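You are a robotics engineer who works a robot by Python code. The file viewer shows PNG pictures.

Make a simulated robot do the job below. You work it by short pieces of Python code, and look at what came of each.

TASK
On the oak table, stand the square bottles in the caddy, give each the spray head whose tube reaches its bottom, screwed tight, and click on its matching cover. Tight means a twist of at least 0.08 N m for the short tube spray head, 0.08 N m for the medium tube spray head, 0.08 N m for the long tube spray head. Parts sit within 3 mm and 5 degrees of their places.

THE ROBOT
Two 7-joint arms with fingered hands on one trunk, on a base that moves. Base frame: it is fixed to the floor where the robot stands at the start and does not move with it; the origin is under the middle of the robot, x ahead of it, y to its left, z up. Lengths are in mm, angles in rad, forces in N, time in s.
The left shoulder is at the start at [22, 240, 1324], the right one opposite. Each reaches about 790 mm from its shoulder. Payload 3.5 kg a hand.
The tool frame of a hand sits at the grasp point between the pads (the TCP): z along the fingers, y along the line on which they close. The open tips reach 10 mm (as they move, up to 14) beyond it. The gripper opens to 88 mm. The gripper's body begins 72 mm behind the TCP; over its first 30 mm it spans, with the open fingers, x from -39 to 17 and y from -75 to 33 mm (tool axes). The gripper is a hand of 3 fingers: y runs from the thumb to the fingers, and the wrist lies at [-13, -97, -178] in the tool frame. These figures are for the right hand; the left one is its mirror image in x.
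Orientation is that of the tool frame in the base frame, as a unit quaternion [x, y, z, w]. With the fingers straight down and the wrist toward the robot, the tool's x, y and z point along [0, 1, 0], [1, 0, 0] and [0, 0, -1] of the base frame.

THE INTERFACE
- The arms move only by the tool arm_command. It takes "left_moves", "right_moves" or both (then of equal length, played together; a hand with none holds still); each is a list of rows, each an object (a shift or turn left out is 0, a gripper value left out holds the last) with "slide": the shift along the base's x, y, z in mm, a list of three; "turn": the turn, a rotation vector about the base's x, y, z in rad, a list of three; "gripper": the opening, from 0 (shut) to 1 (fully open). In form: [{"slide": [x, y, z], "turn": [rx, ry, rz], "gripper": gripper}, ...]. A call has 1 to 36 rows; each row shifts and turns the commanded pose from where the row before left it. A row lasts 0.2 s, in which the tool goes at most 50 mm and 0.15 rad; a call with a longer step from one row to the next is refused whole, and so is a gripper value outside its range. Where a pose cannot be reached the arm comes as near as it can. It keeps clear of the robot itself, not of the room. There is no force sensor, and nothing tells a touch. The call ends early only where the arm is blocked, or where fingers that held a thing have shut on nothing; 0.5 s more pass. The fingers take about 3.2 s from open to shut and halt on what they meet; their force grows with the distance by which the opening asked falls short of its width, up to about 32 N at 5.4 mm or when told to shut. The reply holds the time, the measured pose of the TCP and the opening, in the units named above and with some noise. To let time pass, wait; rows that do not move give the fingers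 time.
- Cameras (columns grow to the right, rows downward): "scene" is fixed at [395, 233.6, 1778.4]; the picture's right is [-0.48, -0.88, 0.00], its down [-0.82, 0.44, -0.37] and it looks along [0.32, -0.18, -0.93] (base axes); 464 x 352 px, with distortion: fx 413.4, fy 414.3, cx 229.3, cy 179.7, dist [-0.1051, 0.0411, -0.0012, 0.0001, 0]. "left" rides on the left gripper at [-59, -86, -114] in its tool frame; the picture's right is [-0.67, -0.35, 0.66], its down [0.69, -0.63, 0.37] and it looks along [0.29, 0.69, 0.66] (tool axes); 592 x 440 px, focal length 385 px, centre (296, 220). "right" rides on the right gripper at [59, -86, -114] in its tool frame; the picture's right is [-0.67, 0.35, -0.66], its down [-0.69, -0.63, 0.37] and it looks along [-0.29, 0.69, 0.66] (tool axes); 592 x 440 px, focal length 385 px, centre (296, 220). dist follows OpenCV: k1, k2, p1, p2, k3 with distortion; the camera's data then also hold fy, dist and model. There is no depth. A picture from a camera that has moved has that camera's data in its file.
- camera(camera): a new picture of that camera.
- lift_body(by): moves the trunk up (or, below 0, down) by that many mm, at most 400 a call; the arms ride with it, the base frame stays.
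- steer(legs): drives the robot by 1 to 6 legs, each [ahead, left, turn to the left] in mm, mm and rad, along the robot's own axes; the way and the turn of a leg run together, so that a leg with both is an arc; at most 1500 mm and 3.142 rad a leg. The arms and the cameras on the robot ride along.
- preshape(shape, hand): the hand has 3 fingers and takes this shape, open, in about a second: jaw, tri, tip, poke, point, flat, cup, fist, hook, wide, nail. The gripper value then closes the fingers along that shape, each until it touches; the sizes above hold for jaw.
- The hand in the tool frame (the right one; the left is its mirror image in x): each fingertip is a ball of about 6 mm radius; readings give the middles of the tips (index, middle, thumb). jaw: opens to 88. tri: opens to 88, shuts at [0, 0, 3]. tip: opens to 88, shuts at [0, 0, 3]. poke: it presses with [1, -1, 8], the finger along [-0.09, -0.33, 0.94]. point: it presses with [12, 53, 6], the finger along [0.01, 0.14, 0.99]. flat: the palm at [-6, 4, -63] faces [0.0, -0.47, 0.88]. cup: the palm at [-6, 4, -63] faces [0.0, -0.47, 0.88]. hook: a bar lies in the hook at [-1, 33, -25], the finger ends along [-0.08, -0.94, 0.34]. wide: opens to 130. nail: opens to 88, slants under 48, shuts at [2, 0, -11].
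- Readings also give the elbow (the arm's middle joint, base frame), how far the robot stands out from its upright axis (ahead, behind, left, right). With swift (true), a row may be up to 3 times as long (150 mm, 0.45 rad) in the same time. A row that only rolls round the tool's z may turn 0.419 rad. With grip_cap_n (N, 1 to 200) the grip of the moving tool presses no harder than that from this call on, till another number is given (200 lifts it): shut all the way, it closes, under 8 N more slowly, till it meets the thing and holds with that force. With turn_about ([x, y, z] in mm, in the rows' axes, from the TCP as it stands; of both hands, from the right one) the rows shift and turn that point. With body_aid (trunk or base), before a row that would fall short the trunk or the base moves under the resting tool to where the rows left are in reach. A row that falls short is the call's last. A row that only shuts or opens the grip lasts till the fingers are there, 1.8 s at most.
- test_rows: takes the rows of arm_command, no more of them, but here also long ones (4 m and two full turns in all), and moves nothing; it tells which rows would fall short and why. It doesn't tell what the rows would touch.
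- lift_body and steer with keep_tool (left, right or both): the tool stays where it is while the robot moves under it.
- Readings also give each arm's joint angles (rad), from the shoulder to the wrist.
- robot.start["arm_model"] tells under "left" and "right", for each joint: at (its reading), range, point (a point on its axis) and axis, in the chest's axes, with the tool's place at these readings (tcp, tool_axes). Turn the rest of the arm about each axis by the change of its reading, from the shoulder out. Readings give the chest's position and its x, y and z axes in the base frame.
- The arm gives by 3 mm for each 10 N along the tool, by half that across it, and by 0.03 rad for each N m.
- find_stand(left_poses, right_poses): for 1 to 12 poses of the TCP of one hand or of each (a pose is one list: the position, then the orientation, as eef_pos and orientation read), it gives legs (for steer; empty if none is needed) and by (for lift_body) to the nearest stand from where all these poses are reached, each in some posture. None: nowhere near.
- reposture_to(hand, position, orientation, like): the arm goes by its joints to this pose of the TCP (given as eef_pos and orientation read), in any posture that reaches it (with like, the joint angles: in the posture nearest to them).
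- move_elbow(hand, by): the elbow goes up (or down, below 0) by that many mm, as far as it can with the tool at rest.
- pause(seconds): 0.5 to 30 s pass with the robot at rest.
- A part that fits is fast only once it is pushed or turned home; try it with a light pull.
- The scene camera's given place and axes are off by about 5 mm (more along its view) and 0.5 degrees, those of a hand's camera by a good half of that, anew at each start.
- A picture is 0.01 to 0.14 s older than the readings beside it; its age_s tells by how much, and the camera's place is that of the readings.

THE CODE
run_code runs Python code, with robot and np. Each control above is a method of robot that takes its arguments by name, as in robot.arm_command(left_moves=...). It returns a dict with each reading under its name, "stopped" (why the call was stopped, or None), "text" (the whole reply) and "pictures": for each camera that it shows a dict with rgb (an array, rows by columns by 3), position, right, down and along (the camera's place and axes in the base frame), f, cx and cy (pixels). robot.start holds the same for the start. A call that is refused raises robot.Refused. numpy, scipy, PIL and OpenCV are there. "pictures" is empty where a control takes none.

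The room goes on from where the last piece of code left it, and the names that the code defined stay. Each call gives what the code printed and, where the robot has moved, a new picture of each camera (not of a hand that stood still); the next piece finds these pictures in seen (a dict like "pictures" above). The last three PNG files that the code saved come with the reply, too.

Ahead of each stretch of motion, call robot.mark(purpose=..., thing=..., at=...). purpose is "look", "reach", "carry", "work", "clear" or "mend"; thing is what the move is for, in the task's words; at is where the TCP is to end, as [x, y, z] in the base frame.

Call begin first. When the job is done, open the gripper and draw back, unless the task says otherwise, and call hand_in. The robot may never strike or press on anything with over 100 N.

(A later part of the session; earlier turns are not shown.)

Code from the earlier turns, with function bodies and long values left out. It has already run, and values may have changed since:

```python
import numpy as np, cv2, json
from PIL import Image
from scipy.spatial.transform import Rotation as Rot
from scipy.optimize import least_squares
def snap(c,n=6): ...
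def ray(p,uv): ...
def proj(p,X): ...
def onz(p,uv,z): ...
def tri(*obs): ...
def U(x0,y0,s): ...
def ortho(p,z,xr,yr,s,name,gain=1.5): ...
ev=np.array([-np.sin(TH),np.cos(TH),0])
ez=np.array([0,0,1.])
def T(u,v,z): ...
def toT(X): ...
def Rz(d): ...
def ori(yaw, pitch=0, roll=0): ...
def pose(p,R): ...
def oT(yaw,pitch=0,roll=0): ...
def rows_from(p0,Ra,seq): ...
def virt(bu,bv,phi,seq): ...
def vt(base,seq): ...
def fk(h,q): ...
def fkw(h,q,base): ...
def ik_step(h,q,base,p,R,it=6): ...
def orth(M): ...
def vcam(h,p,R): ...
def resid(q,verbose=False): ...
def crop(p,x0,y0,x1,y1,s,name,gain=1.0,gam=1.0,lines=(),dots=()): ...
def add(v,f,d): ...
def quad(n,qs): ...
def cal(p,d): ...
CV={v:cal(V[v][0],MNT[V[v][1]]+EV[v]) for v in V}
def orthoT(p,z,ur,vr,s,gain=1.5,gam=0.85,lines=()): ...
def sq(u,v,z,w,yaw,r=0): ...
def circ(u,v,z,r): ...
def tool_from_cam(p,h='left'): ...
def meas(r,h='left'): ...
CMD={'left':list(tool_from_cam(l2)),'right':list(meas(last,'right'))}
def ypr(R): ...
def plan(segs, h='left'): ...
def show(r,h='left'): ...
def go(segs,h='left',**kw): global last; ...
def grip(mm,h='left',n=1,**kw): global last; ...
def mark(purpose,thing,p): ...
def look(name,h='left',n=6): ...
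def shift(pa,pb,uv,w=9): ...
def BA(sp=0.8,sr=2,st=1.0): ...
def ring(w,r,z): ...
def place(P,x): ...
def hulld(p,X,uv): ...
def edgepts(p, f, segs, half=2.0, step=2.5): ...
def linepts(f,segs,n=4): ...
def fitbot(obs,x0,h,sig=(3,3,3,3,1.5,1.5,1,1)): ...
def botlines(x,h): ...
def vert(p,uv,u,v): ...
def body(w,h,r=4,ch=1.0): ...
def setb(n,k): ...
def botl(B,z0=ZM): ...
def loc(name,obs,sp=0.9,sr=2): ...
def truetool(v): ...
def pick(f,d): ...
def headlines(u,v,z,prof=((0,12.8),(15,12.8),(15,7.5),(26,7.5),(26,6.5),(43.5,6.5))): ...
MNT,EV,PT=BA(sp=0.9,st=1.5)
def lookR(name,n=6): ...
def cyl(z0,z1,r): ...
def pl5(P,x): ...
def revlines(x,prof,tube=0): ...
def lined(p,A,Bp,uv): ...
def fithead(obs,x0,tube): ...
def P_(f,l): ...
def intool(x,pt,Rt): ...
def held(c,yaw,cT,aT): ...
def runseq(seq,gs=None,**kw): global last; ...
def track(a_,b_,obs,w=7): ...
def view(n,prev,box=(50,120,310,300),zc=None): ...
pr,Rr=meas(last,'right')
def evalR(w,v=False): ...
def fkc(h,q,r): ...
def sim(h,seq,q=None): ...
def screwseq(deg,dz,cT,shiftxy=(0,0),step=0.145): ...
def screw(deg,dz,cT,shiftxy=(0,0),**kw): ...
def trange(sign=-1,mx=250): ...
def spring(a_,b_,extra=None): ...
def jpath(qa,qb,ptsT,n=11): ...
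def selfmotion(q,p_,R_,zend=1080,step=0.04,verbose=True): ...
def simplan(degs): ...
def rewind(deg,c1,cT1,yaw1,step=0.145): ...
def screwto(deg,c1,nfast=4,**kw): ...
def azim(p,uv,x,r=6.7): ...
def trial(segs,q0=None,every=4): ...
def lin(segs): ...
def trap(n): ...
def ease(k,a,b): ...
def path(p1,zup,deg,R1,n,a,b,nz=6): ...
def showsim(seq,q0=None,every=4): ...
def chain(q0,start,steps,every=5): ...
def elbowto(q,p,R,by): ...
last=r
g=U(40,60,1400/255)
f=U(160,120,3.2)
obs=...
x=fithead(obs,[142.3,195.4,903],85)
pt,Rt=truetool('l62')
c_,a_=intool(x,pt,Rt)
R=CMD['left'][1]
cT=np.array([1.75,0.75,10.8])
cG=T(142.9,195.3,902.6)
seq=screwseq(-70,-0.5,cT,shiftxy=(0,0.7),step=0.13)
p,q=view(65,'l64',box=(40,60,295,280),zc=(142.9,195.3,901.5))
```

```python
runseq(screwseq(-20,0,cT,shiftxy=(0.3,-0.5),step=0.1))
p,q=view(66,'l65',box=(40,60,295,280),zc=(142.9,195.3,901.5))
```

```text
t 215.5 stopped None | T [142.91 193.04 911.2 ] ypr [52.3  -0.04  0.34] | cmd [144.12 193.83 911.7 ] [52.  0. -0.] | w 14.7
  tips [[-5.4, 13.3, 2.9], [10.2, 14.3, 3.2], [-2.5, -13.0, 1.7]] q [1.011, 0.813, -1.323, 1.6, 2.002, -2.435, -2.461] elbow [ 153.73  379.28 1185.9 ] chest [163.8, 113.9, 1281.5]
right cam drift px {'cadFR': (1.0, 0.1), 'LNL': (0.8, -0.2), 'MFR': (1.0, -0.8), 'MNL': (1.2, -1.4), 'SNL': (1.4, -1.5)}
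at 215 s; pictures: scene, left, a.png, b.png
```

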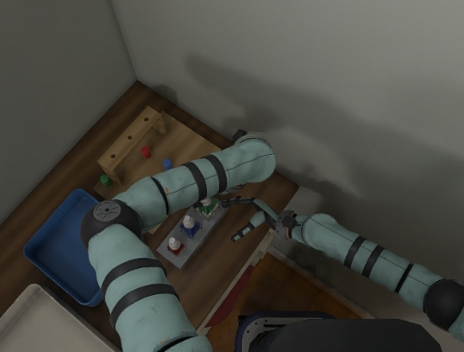

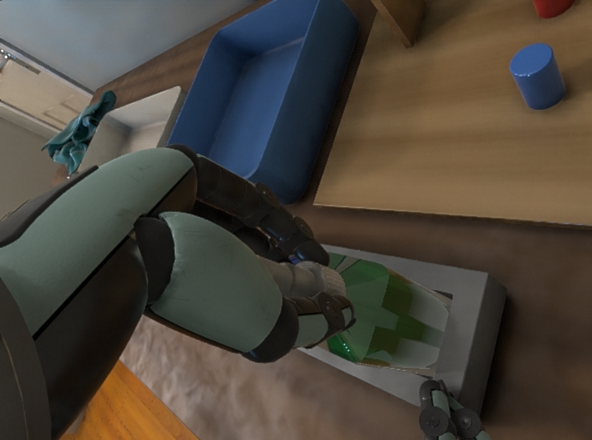

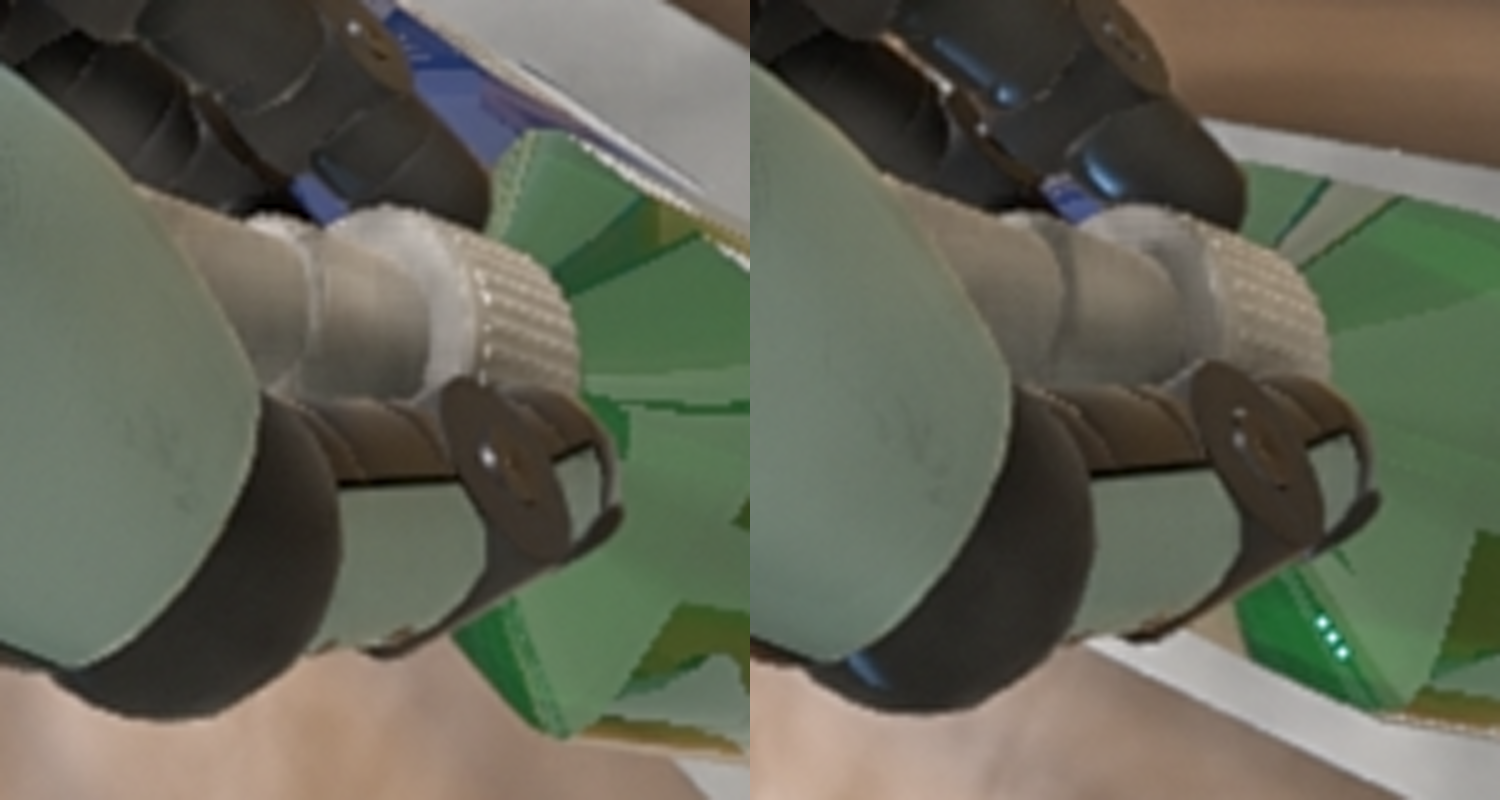

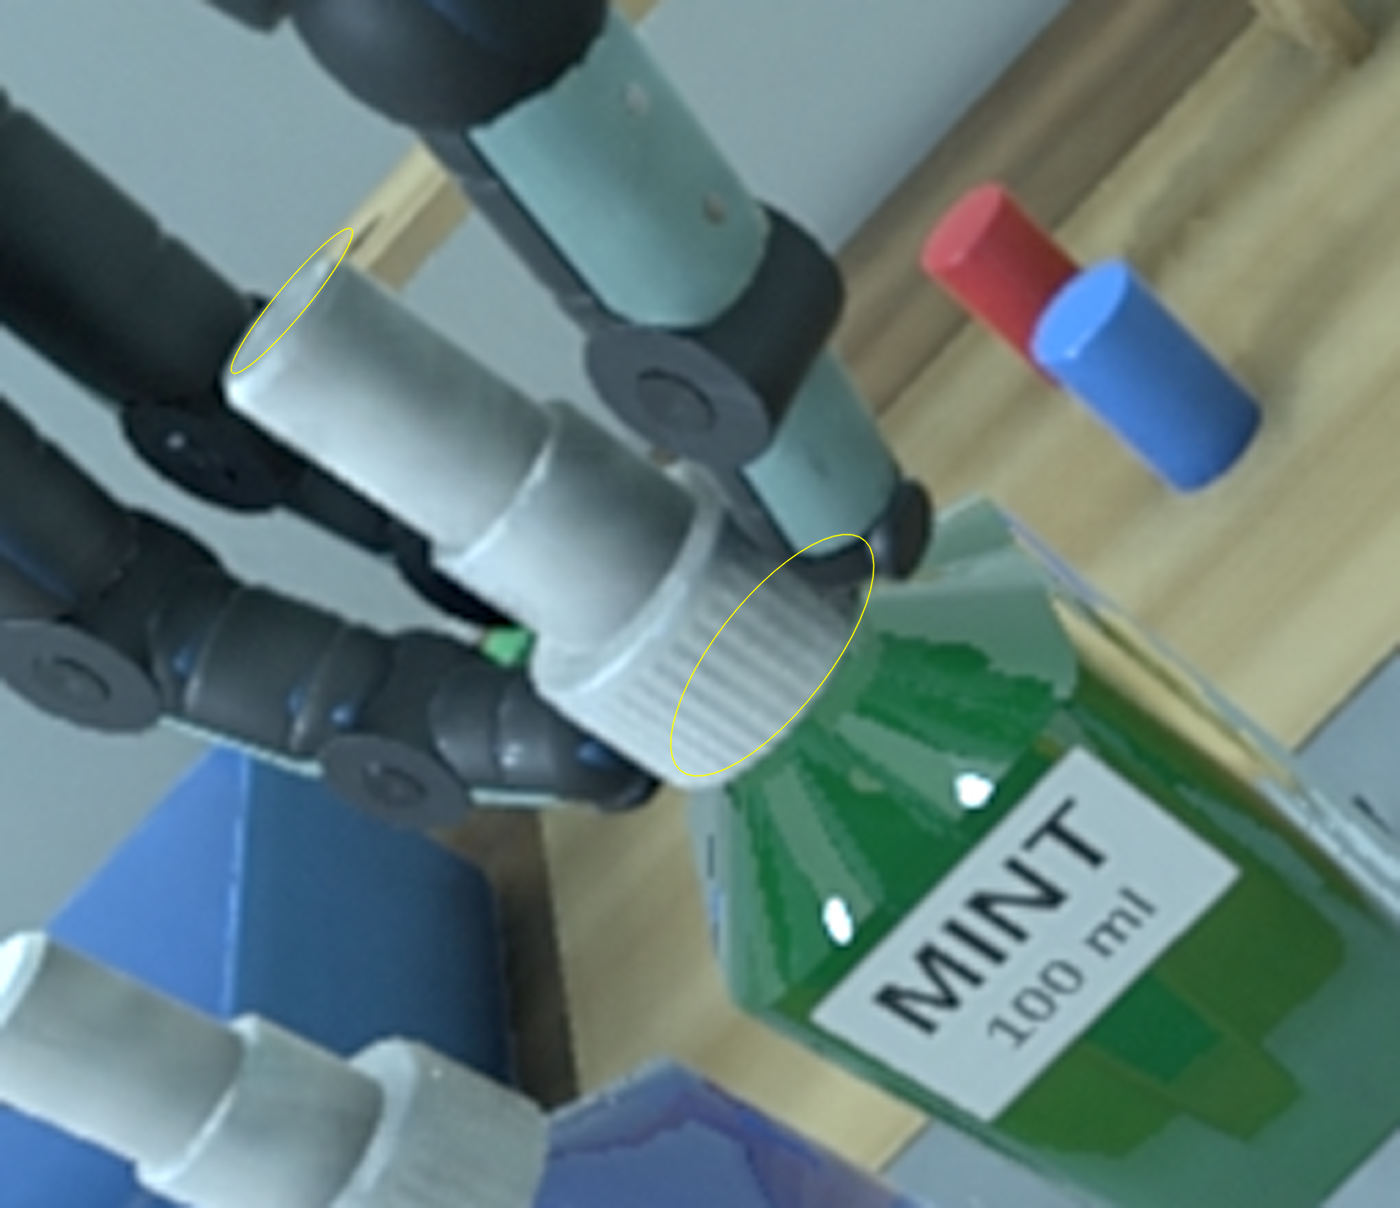

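```python
runseq(screwseq(-8,0,cT,step=0.09))
look('l67',n=8);lookR('r67')
mark('clear','long tube spray head',CMD['left'][0])
grip(40)
p,q=view(68,'l67',box=(40,60,295,280),zc=(142.9,195.3,901.5))
look('l68',n=8)
F,G=spring('l67','l68',[[(320,245),(460,280),(440,380),(500,440),(300,440)],[(160,140),(205,50),(330,-10),(345,10),(300,210),(200,200)]])
im=crop(CV['l67'],0,0,592,440,2.4,None,1.8,0.85)
for a_,b_ in zip(F,G): cv2.arrowedLine(im,tuple((a_*2.4).astype(int).tolist()),tuple(((a_+(b_-a_)*8)*2.4).astype(int).tolist()),(255,255,0),1)
Image.fromarray(im).save('c.png')
```

```text
t 216.4 stopped None | T [142.45 193.26 911.3 ] ypr [44.42 -0.1   0.56] | cmd [143.88 193.72 911.7 ] [44.  0.  0.] | w 14.3
  tips [[-5.4, 13.3, 2.9], [10.5, 13.4, 2.9], [-2.0, -14.0, 1.1]] q [0.977, 0.829, -1.299, 1.662, 1.911, -2.44, -2.564] elbow [ 155.63  390.55 1181.8 ] chest [163.9, 114.1, 1281.5]
right cam drift px {'cadFR': (1.9, -0.5), 'LNL': (1.3, -0.9), 'MFR': (1.7, -1.3), 'MNL': (1.7, -2.0), 'SNL': (2.0, -2.2)}
t 217.7 stopped None | T [143.22 193.01 911.2 ] ypr [44.08 -0.19  0.43] | cmd [143.88 193.72 911.7 ] [44.  0.  0.] | w 38.9
  tips [[-5.5, 26.5, 2.6], [8.3, 26.3, 3.2], [0.2, -27.3, 3.4]] q [0.974, 0.829, -1.295, 1.66, 1.906, -2.44, -2.573] elbow [ 154.6   394.91 1179.1 ] chest [163.7, 114.0, 1281.5]
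right cam drift px {'cadFR': (1.4, 0.0), 'LNL': (0.8, -0.7), 'MFR': (1.1, -0.7), 'MNL': (1.3, -1.5), 'SNL': (1.6, -1.7)}
l67 l68 44 shift mm [ 0.65  0.05 -0.18] rot mrad [ -0.01   0.28 -15.37] sd 0.15 => twist about 0.512 N m; med res 0.13994991167362514
at 218 s; pictures: scene, left, a.png, b.png, c.png
```

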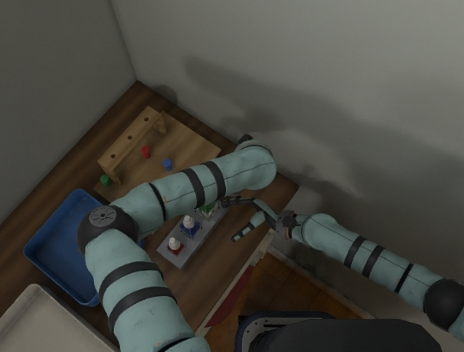

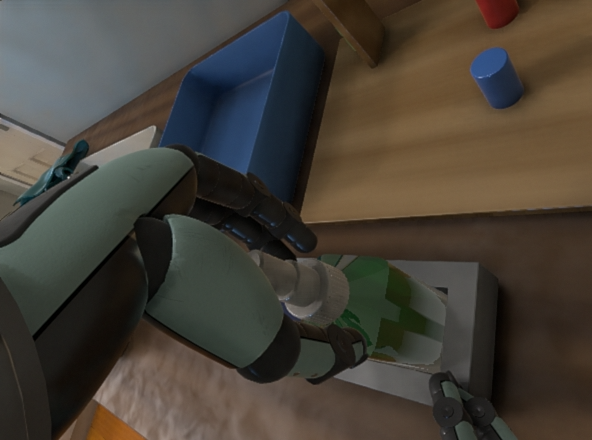

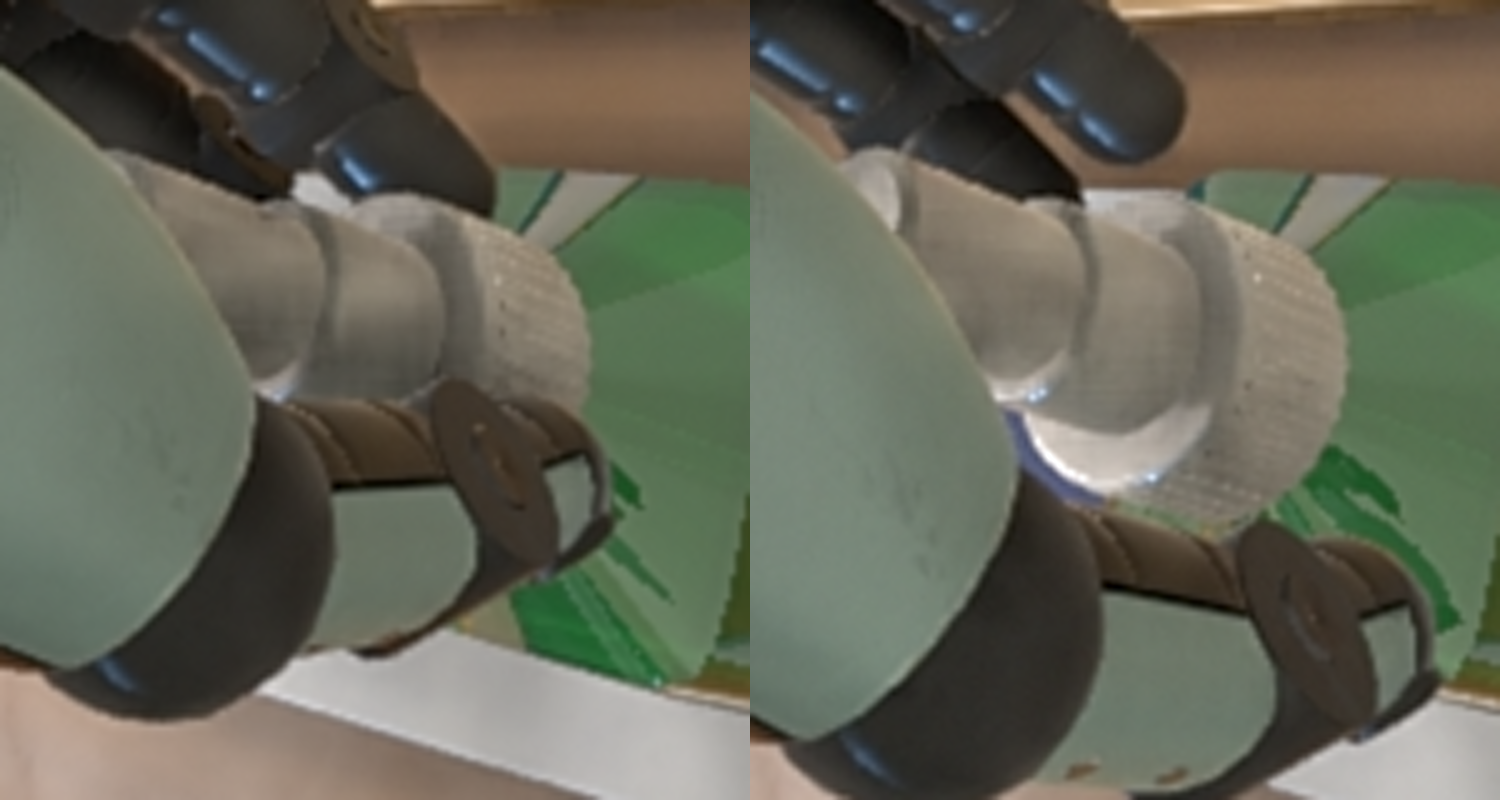

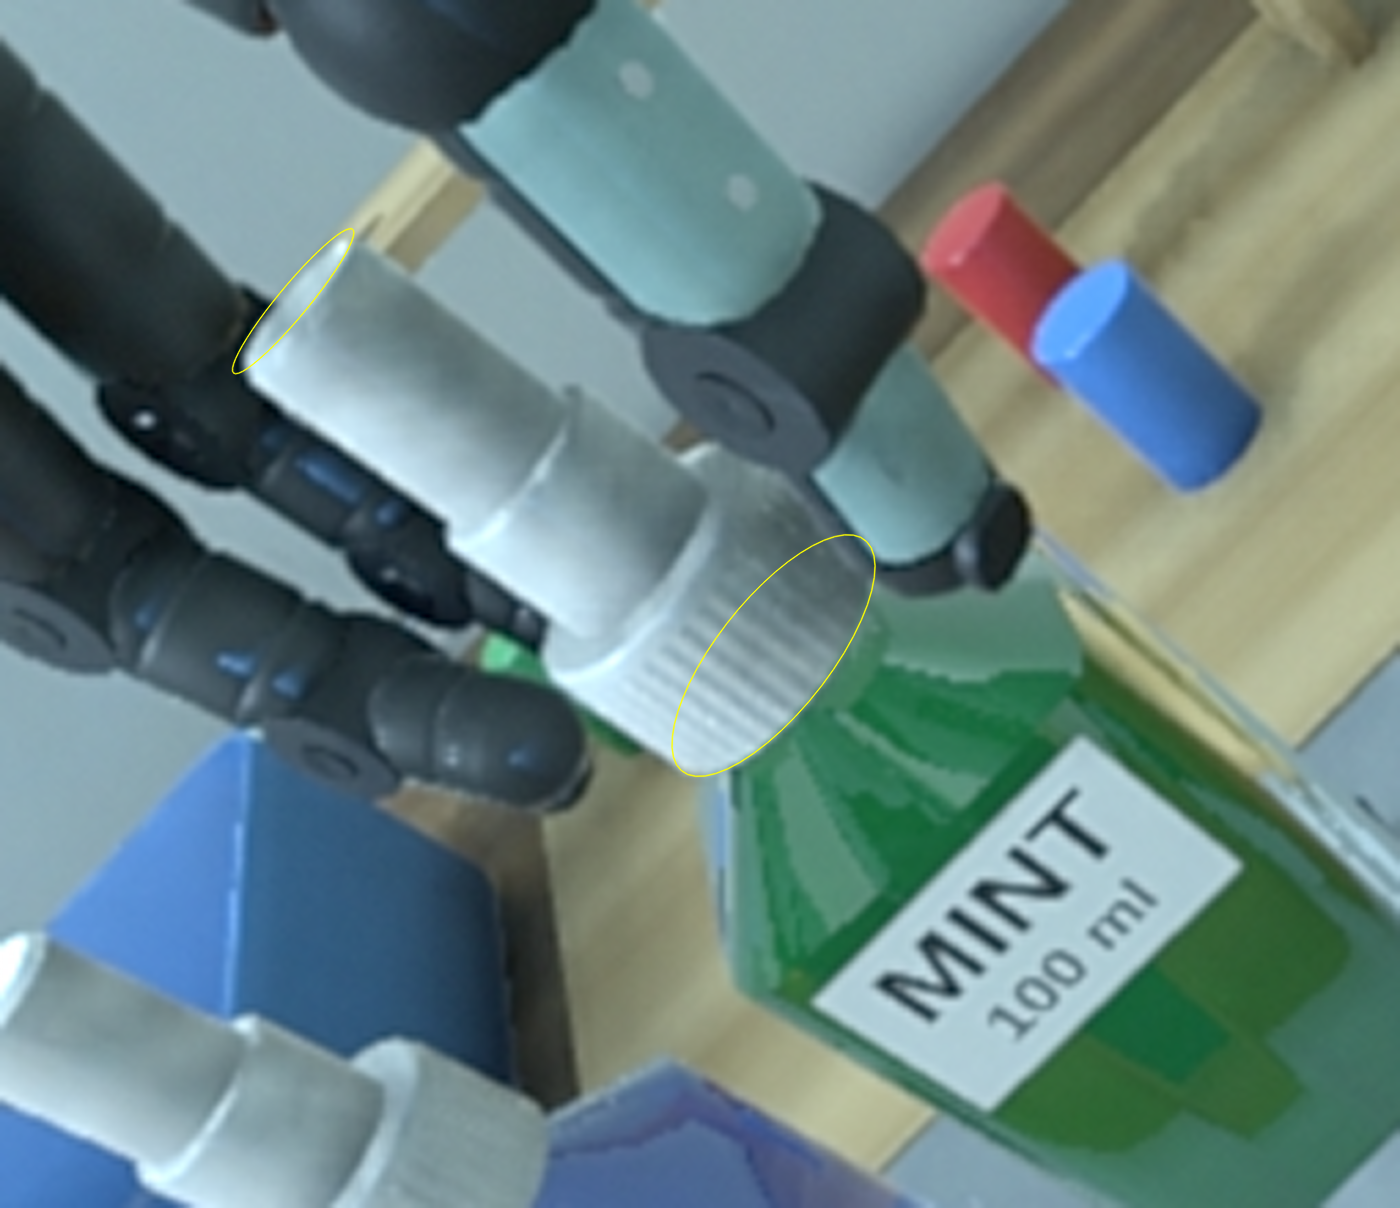

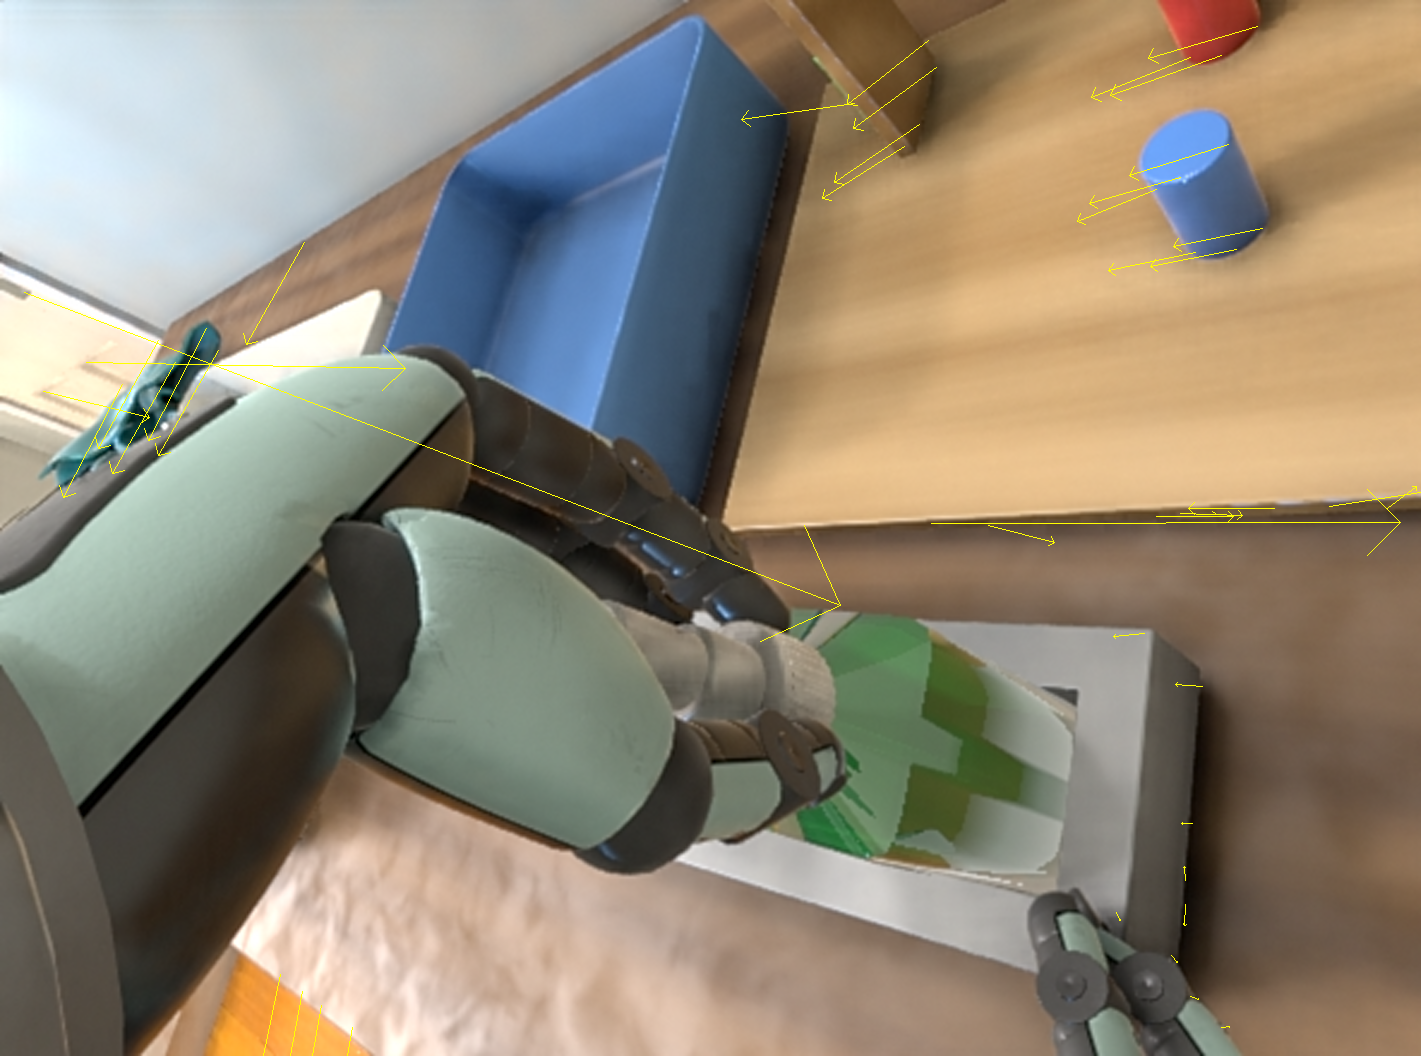

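```python
pR,RR=CMD['right'];print(toT(pR),ypr(RR),ypr(Rr))
def fakecam(p_,R_):
    ref=CV['r68'];pt_,Rt_=CMD['right'];D=R_@Rt_.T;q=dict(ref);q['position']=p_+D@(ref['position']-pt_)
    for k in('right','down','along'):q[k]=D@ref[k]
    return q
pts={'redtop+40':T(143.6,310.4,955),'redcol':T(143.6,310.4,870),'bluetop+40':T(143,255.6,970),'greentop+40':T(143,195,985),'greencol':T(143,195,901),'cadNL':PT['cadNL'],'cadNR':PT['cadNR'],'cadFR':PT['cadFR'],'redcov':PT['redcov'],'greencov':PT['greencov']}
for pp,yaw,up in((T(0,200,890),10,5),(T(0,215,885),12,8),(T(-15,200,890),10,4)):
    R_=Rz(yaw)@Rot.from_rotvec(-ev*np.radians(up)).as_matrix()@RR;q=fakecam(pp,R_)
    print(toT(pp),'cam',toT(q['position']).round(),'tip',toT(pp+R_@[-9,50,3]).round(),'wrist',toT(pp+R_@[-13,-97,-178]).round(),{k:tuple(np.ravel(proj(q,v)).round().astype(int).tolist()) for k,v in pts.items()})
    rows,seq=plan([dict(p=pR+ez*12,n=3),dict(p=pp,R=R_,n=8,ov=1)],'right');print(robot.test_rows(right_moves=rows)['text'][:60],sim('right',seq)[-1])
cb=toT(PT['bluecov']);cr=toT(PT['redcov']);cg=toT(PT['greencov']);print(cb,cr,cg)
for yb in(-120,-100):
    seq=path(T(cb[0],cb[1],965),965,316+yb,oT(yb),27,8,24);rs=sim('left',seq);print('YB',yb,rs[-1],max(o[0][4] for o in rs))
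    chain(rs[-1][0],seq[-1],[('down',[dict(p=T(cb[0],cb[1],834))]),('up',[dict(p=T(cb[0],cb[1],960))]),('blue',[dict(p=T(143,255.6,960))]),('press',[dict(p=T(143,255.6,922))]),('up',[dict(p=T(143,255.6,955))]),
     ('prered',[dict(p=T(320,cr[1],880),R=oT(-90,0,35))]),('red',[dict(p=T(360,cr[1],834))]),('prered',[dict(p=T(320,cr[1],880))]),('redb',[dict(p=T(143,310,945))]),('press',[dict(p=T(143,310,908))]),('up',[dict(p=T(143,310,945))]),
     ('pregreen',[dict(p=T(cg[0],cg[1]+30,930),R=oT(0,0,-20))]),('green',[dict(p=T(cg[0],cg[1],834))]),('up',[dict(p=T(cg[0],cg[1]+30,960))]),('greenb',[dict(p=T(143,195,975))]),('press',[dict(p=T(143,195,940))])])
```

```text
[ 77.86 192.66 861.2 ] [-96.85 -57.92  67.22] [-59.44 -20.33  65.65]
[  0. 200. 890.] cam [-104.  142.  989.] tip [ 40. 178. 868.] wrist [-166.   91.  931.] {'redtop+40': (63, 194), 'redcol': (166, 258), 'bluetop+40': (93, 124), 'greentop+40': (137, 31), 'greencol': (244, 134), 'cadNL': (175, 335), 'cadNR': (359, 188), 'cadFR': (330, 145), 'redcov': (280, 79), 'greencov': (210, 136)}
every row is in reach
right fingertips at the last pose, as  (array([ 0.46,  0.17, -1.  ,  1.28,  1.89, -0.48,  0.4 ]), array([-441.26,   96.71, 1013.72]), array([-166.21,   91.03,  930.91]))
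[ -0. 215. 885.] cam [-107.  153.  978.] tip [ 42. 195. 865.] wrist [-164.  100.  916.] {'redtop+40': (88, 174), 'redcol': (187, 243), 'bluetop+40': (119, 103), 'greentop+40': (164, 8), 'greencol': (268, 116), 'cadNL': (194, 321), 'cadNR': (384, 173), 'cadFR': (355, 132), 'redcov': (305, 72), 'greencov': (234, 129)}
every row is in reach
right fingertips at the last pose, as  (array([ 0.39,  0.09, -0.92,  1.21,  1.98, -0.58,  0.23]), array([-436.54,  121.81, 1004.98]), array([-164.16,   99.91,  916.32]))
[-15. 200. 890.] cam [-117.  143.  991.] tip [ 25. 178. 867.] wrist [-181.   91.  934.] {'redtop+40': (64, 181), 'redcol': (164, 244), 'bluetop+40': (94, 113), 'greentop+40': (136, 23), 'greencol': (239, 123), 'cadNL': (173, 318), 'cadNR': (350, 175), 'cadFR': (322, 135), 'redcov': (274, 72), 'greencov': (205, 127)}
every row is in reach
right fingertips at the last pose, as  (array([ 0.46,  0.23, -1.05,  1.35,  1.85, -0.43,  0.47]), array([-455.81,   85.32, 1015.92]), array([-180.48,   91.16,  934.09]))
[295.52 158.48 841.08] [362.19 163.23 841.35] [393.52 282.37 841.21]
YB -120 (array([ 1.21,  0.38, -1.4 , -0.57,  3.16, -1.96, -1.3 ]), array([  72.65,  264.8 , 1187.93]), array([ 355.  ,  236.01, 1142.85])) 3.1551006953918157
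down       5 [296. 158. 834.] -120 [ 0.97  0.78 -1.6   0.46  3.08 -1.16 -1.5 ] elb [ 171.  429. 1194.] q6 max -1.16 min -1.92 q5 3.16 step 0.4
up         5 [296. 158. 960.] -120 [ 1.16  0.38 -1.56 -0.56  3.34 -1.98 -1.25] elb [  72.  275. 1168.] q6 max -1.36 min -1.98 q5 3.34 step 0.37
blue       7 [143. 256. 960.] -120 [ 1.21 -0.1  -1.3  -1.55  3.46 -2.51 -1.39] elb [ -59.  215. 1160.] q6 max -2.03 min -2.51 q5 3.46 step 0.22
press      2 [143. 256. 922.] -120 [ 1.09 -0.12 -1.34 -1.47  3.49 -2.39 -1.44] elb [ -64.  231. 1131.] q6 max -2.39 min -2.45 q5 3.49 step 0.06
up         2 [143. 256. 955.] -120 [ 1.19 -0.1  -1.3  -1.54  3.47 -2.49 -1.39] elb [ -59.  217. 1156.] q6 max -2.44 min -2.49 q5 3.48 step 0.05
prered     9 [320. 163. 880.] -90 [ 0.85 -0.05 -1.78 -1.04  3.42 -0.99 -1.72] elb [ -56.  287. 1066.] q6 max -0.99 min -2.46 q5 3.51 step 0.27
red        3 [360. 163. 834.] -90 [ 0.82  0.14 -1.8  -0.68  3.47 -0.78 -1.85] elb [  -3.  314. 1063.] q6 max -0.78 min -0.94 q5 3.47 step 0.18
prered     3 [320. 163. 880.] -90 [ 0.84 -0.05 -1.79 -1.04  3.42 -0.99 -1.72] elb [ -56.  288. 1066.] q6 max -0.84 min -0.99 q5 3.46 step 0.18
redb       9 [143. 310. 945.] -90 [ 0.62 -0.55 -1.66 -2.03  3.84 -1.59 -1.73] elb [-215.  302. 1071.] q6 max -1.01 min -1.59 q5 3.84 step 0.17
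press      2 [143. 310. 908.] -90 [ 0.56 -0.55 -1.65 -1.92  3.87 -1.46 -1.85] elb [-219.  311. 1065.] q6 max -1.46 min -1.52 q5 3.87 step 0.06
up         2 [143. 310. 945.] -90 [ 0.62 -0.55 -1.66 -2.03  3.84 -1.59 -1.73] elb [-215.  302. 1071.] q6 max -1.52 min -1.59 q5 3.85 step 0.06
pregreen   20 [394. 312. 930.] 0 [ 1.08  0.25 -1.22 -1.14  2.95 -1.04 -0.25] elb [  41.  265. 1145.] q6 max -1.04 min -1.58 q5 3.84 step 0.11
green      4 [394. 282. 834.] 0 [ 0.91  0.25 -1.26 -0.8   2.94 -0.7  -0.27] elb [  35.  298. 1101.] q6 max -0.7 min -0.99 q5 2.95 step 0.13
up         5 [394. 312. 960.] 0 [ 1.14  0.26 -1.23 -1.2   2.91 -1.11 -0.22] elb [  43.  256. 1162.] q6 max -0.75 min -1.11 q5 2.95 step 0.12
greenb     10 [143. 195. 975.] 0 [ 1.41 -0.67 -1.13 -1.85  2.78 -0.82 -0.05] elb [-229.  218. 1204.] q6 max -0.82 min -1.12 q5 2.94 step 0.15
press      2 [143. 195. 940.] 0 [ 1.31 -0.66 -1.14 -1.77  2.86 -0.74 -0.12] elb [-225.  223. 1187.] q6 max -0.74 min -0.78 q5 2.86 step 0.05
YB -100 (array([ 1.14,  1.24, -1.56,  1.22,  2.58, -0.72, -0.87]), array([ 191.6 ,  469.69, 1274.3 ]), array([ 324.89,  251.68, 1142.85])) 2.9016769290687665
down       5 [296. 158. 834.] -100 [ 0.89  0.91 -1.4   0.76  2.69 -0.75 -1.19] elb [ 162.  426. 1172.] q6 max -0.7 min -0.75 q5 2.69 step 0.14
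up         5 [296. 158. 960.] -100 [ 1.13  1.23 -1.56  1.21  2.59 -0.71 -0.88] elb [ 191.  468. 1271.] q6 max -0.69 min -0.73 q5 2.68 step 0.14
blue       7 [143. 256. 960.] -100 [ 1.81  1.39 -2.63  2.05  1.75  0.16 -0.3 ] elb [ 178.  490. 1388.] q6 max 0.16 min -0.68 q5 2.56 step 0.4
press      2 [143. 256. 922.] -100 [ 1.68  1.28 -2.61  1.97  1.76  0.29 -0.37] elb [ 184.  462. 1364.] q6 max 0.29 min 0.23 q5 1.76 step 0.07
up         2 [143. 256. 955.] -100 [ 1.79  1.37 -2.63  2.04  1.75  0.18 -0.31] elb [ 179.  485. 1386.] q6 max 0.24 min 0.18 q5 1.76 step 0.06
prered     8 [320. 163. 880.] -90 [ 1.58  0.7  -2.87  1.41  2.49  0.72 -0.88] elb [ 142.  313. 1302.] q6 max 0.72 min 0.23 q5 2.49 step 0.13
red        3 [360. 163. 834.] -90 [ 1.35  0.7  -2.76  1.06  2.34  0.57 -0.69] elb [ 147.  333. 1237.] q6 max 0.69 min 0.57 q5 2.47 step 0.18
prered     3 [320. 163. 880.] -90 [ 1.58  0.71 -2.86  1.41  2.5   0.72 -0.9 ] elb [ 143.  315. 1302.] q6 max 0.72 min 0.61 q5 2.5 step 0.18
redb       9 [143. 310. 945.] -90 [ 1.76  0.76 -3.04  2.38  2.27  1.67 -1.47] elb [ 141.  322. 1358.] q6 max 1.67 min 0.75 q5 2.5 step 0.17
press      2 [143. 310. 908.] -90 [ 1.63  0.72 -2.98  2.28  2.28  1.7  -1.48] elb [ 144.  317. 1318.] q6 max 1.7 min 1.68 q5 2.28 step 0.06
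up         2 [143. 310. 945.] -90 [ 1.76  0.76 -3.04  2.38  2.27  1.67 -1.48] elb [ 142.  323. 1358.] q6 max 1.68 min 1.67 q5 2.28 step 0.07
pregreen   20 [394. 312. 930.] 0 [ 1.59  1.28 -2.68  1.51  3.01  0.42  0.03] elb [ 188.  466. 1346.] q6 max 1.66 min 0.42 q5 3.01 step 0.12
green      4 [394. 282. 834.] 0 [ 1.24  1.04 -2.47  1.18  2.98  0.41  0.15] elb [ 184.  427. 1251.] q6 max 0.43 min 0.41 q5 3.0 step 0.13
up         5 [394. 312. 960.] 0 [ 1.73  1.31 -2.77  1.57  3.08  0.39 -0.02] elb [ 183.  472. 1372.] q6 max 0.43 min 0.39 q5 3.08 step 0.15
greenb     10 [143. 195. 975.] 0 [ 1.94  0.8  -2.66  2.22  3.32  1.2  -0.09] elb [ 125.  322. 1409.] q6 max 1.2 min 0.42 q5 3.32 step 0.13
press      2 [143. 195. 940.] 0 [ 1.82  0.75 -2.64  2.14  3.26  1.23 -0.05] elb [ 128.  309. 1375.] q6 max 1.23 min 1.21 q5 3.29 step 0.06
at 218 s; pictures: scene
```

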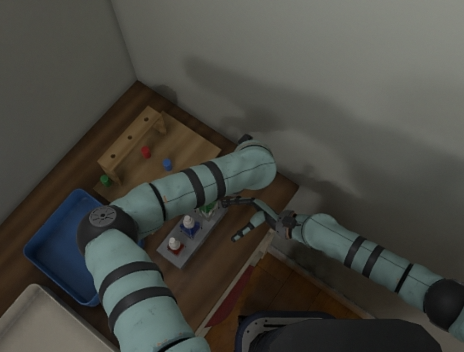

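```python
def runboth(seqL,seqR,gL=None,**kw):
    global last
    n=max(len(seqL),len(seqR));seqL=seqL+[seqL[-1]]*(n-len(seqL));seqR=seqR+[seqR[-1]]*(n-len(seqR))
    rl,rr=rows_from(*CMD['left'],seqL),rows_from(*CMD['right'],seqR)
    if gL:
        for r_,g_ in zip(rl,gL):
            if g_ is not None:r_['gripper']=g_/88
    tr=robot.test_rows(left_moves=rl,right_moves=rr)['text']
    if not tr.startswith('every row'): print('NOT MOVED:',tr);raise RuntimeError('reach')
    r=robot.arm_command(left_moves=rl,right_moves=rr,**kw);last=r
    for h,s in(('left',seqL),('right',seqR)):
        CMD[h]=list(s[-1]) if not r['stopped'] else list(meas(r,h));show(r,h)
    if r['stopped']: raise RuntimeError(r['stopped'])
Rb=oT(-85);kT=np.array([2.2,0.6,2.8])   # where the cover's axis crosses the plane of the tips
pb=T(cb[0],cb[1],841.2-11)-Rb@kT
p0,Ra=CMD['left'];s=trap(29);seqL=[];dR=Rot.from_matrix((Rz(231)@Ra).T@Rb).as_rotvec();print(np.degrees(dR))
for k in range(1,33):
    x=s[min(k,29)-1]
    seqL.append((p0+(pb-p0)*[1,1,0]*ease(k,15,30)+ez*((968-p0[2])*ease(k,0,5)+(866-968)*ease(k,22,32)),Rz(231*x)@Ra@Rot.from_rotvec(dR*x).as_matrix()))
rs=showsim(seqL)
R_=Rz(10)@Rot.from_rotvec(-ev*np.radians(7)).as_matrix()@RR
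seqR=plan([dict(p=pR+ez*12,n=3),dict(p=T(0,215,888),R=R_,n=8,ov=1)],'right')[1]
assert max(o[0][4] for o in rs)<2.84
mark('reach','blue cover',pb)
runboth(seqL,seqR)
p=look('l69');q=look('r69','right',8)
crop(p,160,120,592,440,3.2,'a.png',1.8,0.85,dots=[np.array([PT[k] for k in PT if 'neck' not in k])])
crop(q,40,0,440,360,3.5,'b.png',2.0,0.8,dots=[np.array([PT[k] for k in PT if 'neck' not in k and k[0] not in 'ht'])])
for c_ in(p,q): print({k:tuple(np.ravel(proj(c_,v)).round().astype(int).tolist()) for k,v in PT.items() if 0<np.ravel(proj(c_,v))[0]<592 and 0<np.ravel(proj(c_,v))[1]<440 and 'neck' not in k and k[0] not in 'ht'})
```

```text
[ 0. -0. -0.]
   0 [144. 194. 917.] 48 [ 1.    0.83 -1.31  1.64  1.96 -2.44 -2.51] [ 157.  388. 1186.] [  70.  130. 1095.]
   4 [144. 194. 968.] 81 [ 1.22  0.88 -1.45  1.51  2.44 -2.39 -2.11] [ 165.  366. 1244.] [ 116.  100. 1146.]
   8 [144. 194. 968.] 114 [ 1.24  0.89 -1.47  1.34  2.63 -2.22 -1.87] [ 167.  368. 1249.] [ 172.  100. 1146.]
   12 [144. 194. 968.] 147 [ 1.19  0.98 -1.44  1.3   2.71 -1.96 -1.64] [ 176.  395. 1250.] [ 218.  130. 1146.]
   16 [150. 192. 968.] -180 [ 1.11  1.11 -1.38  1.37  2.68 -1.59 -1.42] [ 187.  439. 1253.] [ 247.  180. 1146.]
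   20 [195. 182. 968.] -147 [ 1.05  1.21 -1.36  1.36  2.64 -1.24 -1.23] [ 190.  471. 1259.] [ 284.  224. 1146.]
   24 [256. 168. 947.] -114 [ 1.02  1.23 -1.4   1.28  2.54 -0.85 -0.99] [ 190.  480. 1254.] [ 307.  251. 1125.]
   28 [292. 159. 887.] -85 [ 1.04  1.14 -1.61  1.2   2.35 -0.38 -0.65] [ 186.  459. 1237.] [ 296.  257. 1065.]
   31 [293. 159. 866.] -85 [ 0.97  1.09 -1.56  1.12  2.38 -0.4  -0.72] [ 182.  455. 1217.] [ 298.  257. 1044.]
t 225.0 stopped None | T [291.88 157.69 864.7 ] ypr [-84.92  -0.13   0.39] | cmd [293.28 158.89 866.  ] [-85.  -0.   0.] | w 39.0
  tips [[-5.5, 26.5, 2.6], [8.3, 26.3, 3.2], [0.2, -27.3, 3.4]] q [0.979, 1.1, -1.553, 1.154, 2.304, -0.38, -0.658] elbow [ 183.18  461.7  1219.9 ] chest [164.4, 114.8, 1280.4]
t 225.0 stopped None | T [ -0.31 214.39 887.3 ] ypr [-89.91 -60.97  74.03] | cmd [ -0. 215. 888.] [-89.73 -60.96  74.15] | w 87.9
  tips [[5.0, 49.0, 2.5], [-8.2, 49.8, 2.2], [0.2, -49.5, 1.3]] q [0.426, 0.155, -1.011, 1.283, 1.944, -0.445, 0.297] elbow [-445.59  107.98 1007.9 ] chest [164.4, 114.8, 1280.4]
{'bluecov': (345, 309), 'matFR': (205, 273), 'matNR': (396, 92), 'rackFR': (83, 280), 'rackNR': (126, 231), 'redcov': (249, 391)}
{'LFL': (293, 187), 'LFR': (333, 152), 'LNL': (304, 216), 'LNR': (350, 177), 'MFL': (243, 233), 'MFR': (275, 205), 'MNL': (247, 260), 'MNR': (282, 231), 'SFL': (201, 271), 'SFR': (226, 250), 'SNL': (201, 296), 'SNR': (228, 273), 'bluecov': (305, 87), 'cadFL': (189, 267), 'cadFR': (342, 134), 'cadNL': (186, 326), 'cadNLb': (218, 341), 'cadNR': (374, 173), 'cadNRb': (396, 200), 'greencov': (219, 133), 'matFL': (219, 158), 'matFR': (372, 13), 'matNL': (226, 240), 'matNR': (455, 41), 'rackFL': (187, 86), 'redcov': (290, 74)}
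at 225 s; pictures: scene, right, left, a.png, b.png
```

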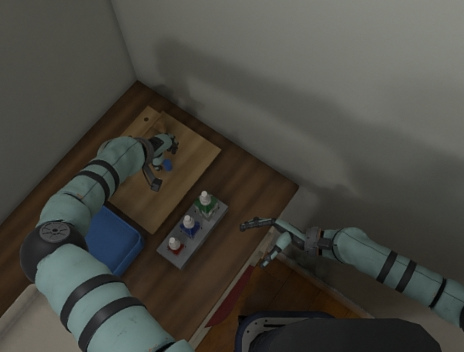

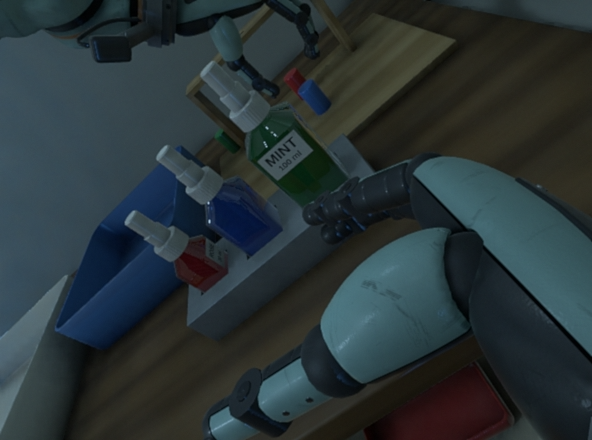

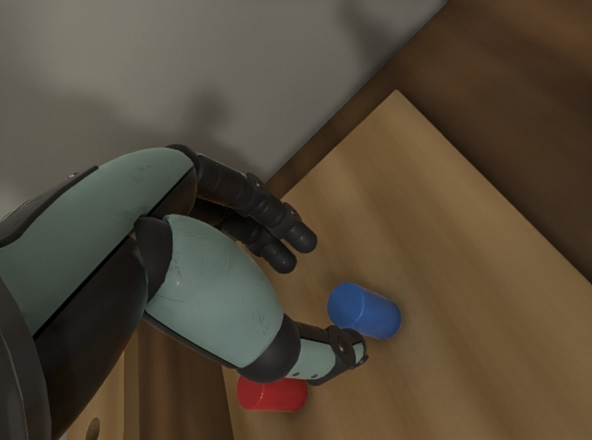

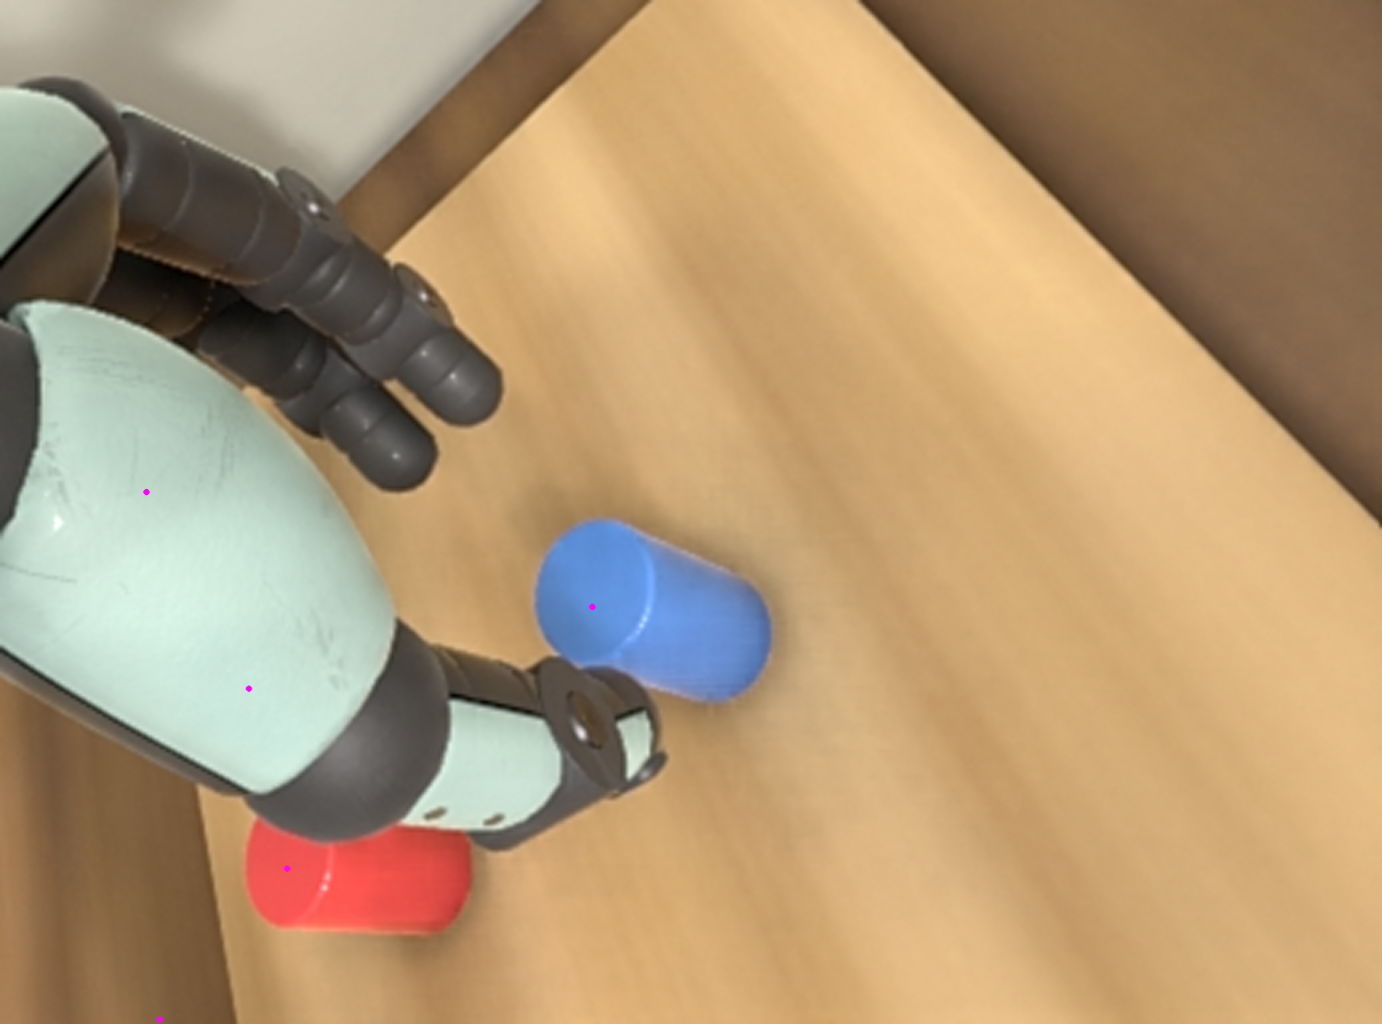

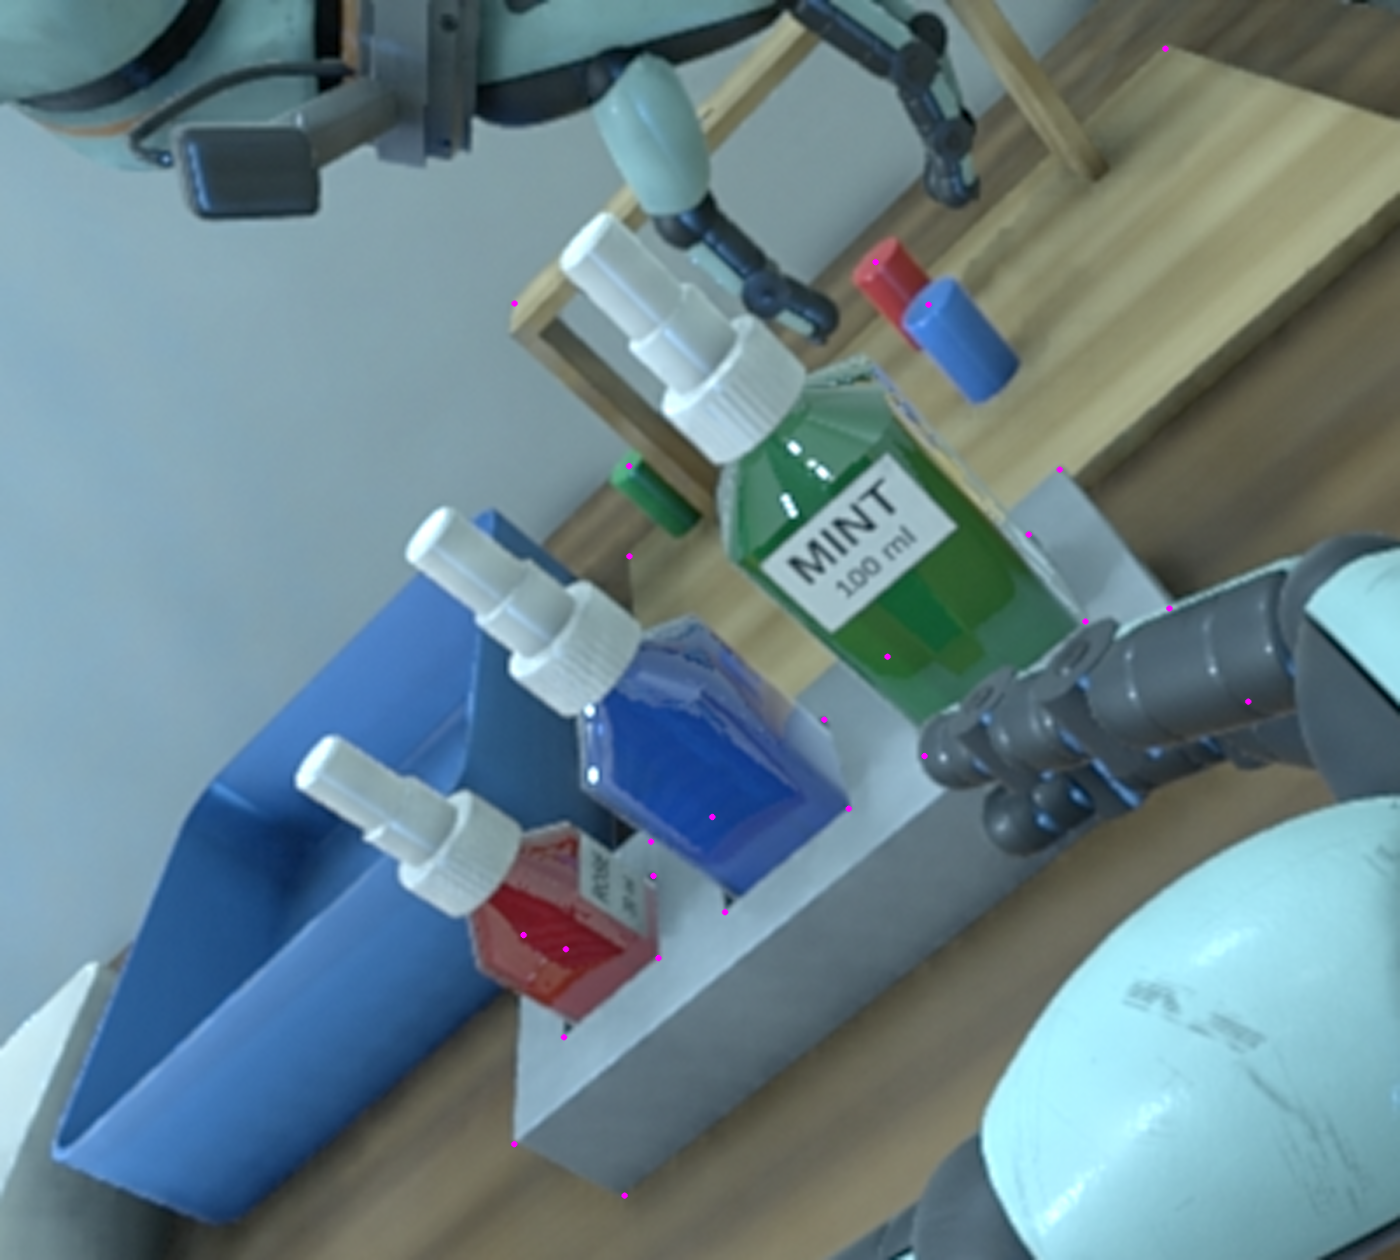

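```python
g=U(40,0,3.5);f=U(160,120,3.2)
RK=pick(g,{'cadFR':(1061,468),'cadNL':(515,1142),'MNL':(725,909),'SNL':(564,1035),'matFR':(1168,47),'greencov':(628,470),'MFR':(823,717)})
q=loc('r69',RK+pick(g,{'bluecov':(929,304),'redcov':(876,263)}),sp=1.5,sr=4);RREF=CV['r69']
crop(CV['l69'],370,70,420,120,12,'a.png',1.8,0.85)
def fitcover(obs,x0,fix=None,sd=(5,5,5,5,5,.1,.25)):
    x00=np.r_[x0,0,0,CR,CH] if len(x0)==3 else np.r_[x0[:5],CR,CH]
    def ff(x):
        S=pl5(np.vstack([cyl(0,x[6]-0.7,x[5]),cyl(0,x[6],x[5]-0.7)]),x)
        return np.r_[np.concatenate([hulld(p_,S,np.atleast_2d(uv)) for p_,uv in obs])/0.4,(x-x00)/sd]
    r=least_squares(ff,x00,loss='soft_l1')
    print('cover u v z tu tv r h',r.x,'sd',np.sqrt(np.diag(np.linalg.inv(r.jac.T@r.jac))),'rms',round(r.fun[:-7].std()*.4,2));return r.x
CR,CH=9.8,33.
p=loc('l69',pick(f,{'bluecov':(594,592),'redcov':(289,864)})+[('matNR',np.array([396,89.5]))],sp=1.5,sr=4)
x=fitcover([(p,[f(*a) for a in[(535,598),(548,555),(580,524),(610,518),(660,540),(730,573),(762,600),(771,635),(758,676),(720,701),(670,691),(545,640),(565,658)]]),
 (q,[g(*a) for a in[(904,325),(920,295),(948,278),(985,320),(1019,364),(1003,388),(978,403),(940,367)]])],[cb[0],cb[1],808.1],sd=(5,5,.3,.1,.1,1,2))
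pt,Rt=truetool('l69');print(toT(pt),ypr(Rt))
```

```text
r69 loc [ 0.14  0.86  0.02  1.58 -0.99 -0.25] rms 0.4
l69 loc [-0.14  1.99  0.69  2.76  0.41  4.52] rms 0.56
cover u v z tu tv r h [295.25 157.89 809.23   0.01  -0.02  10.01  32.92] sd [0.17 0.19 0.34 0.1  0.1  0.11 0.4 ] rms 0.35
[293.4  157.74 864.99] [-85.36  -0.11   0.42]
at 225 s; pictures: a.png
```

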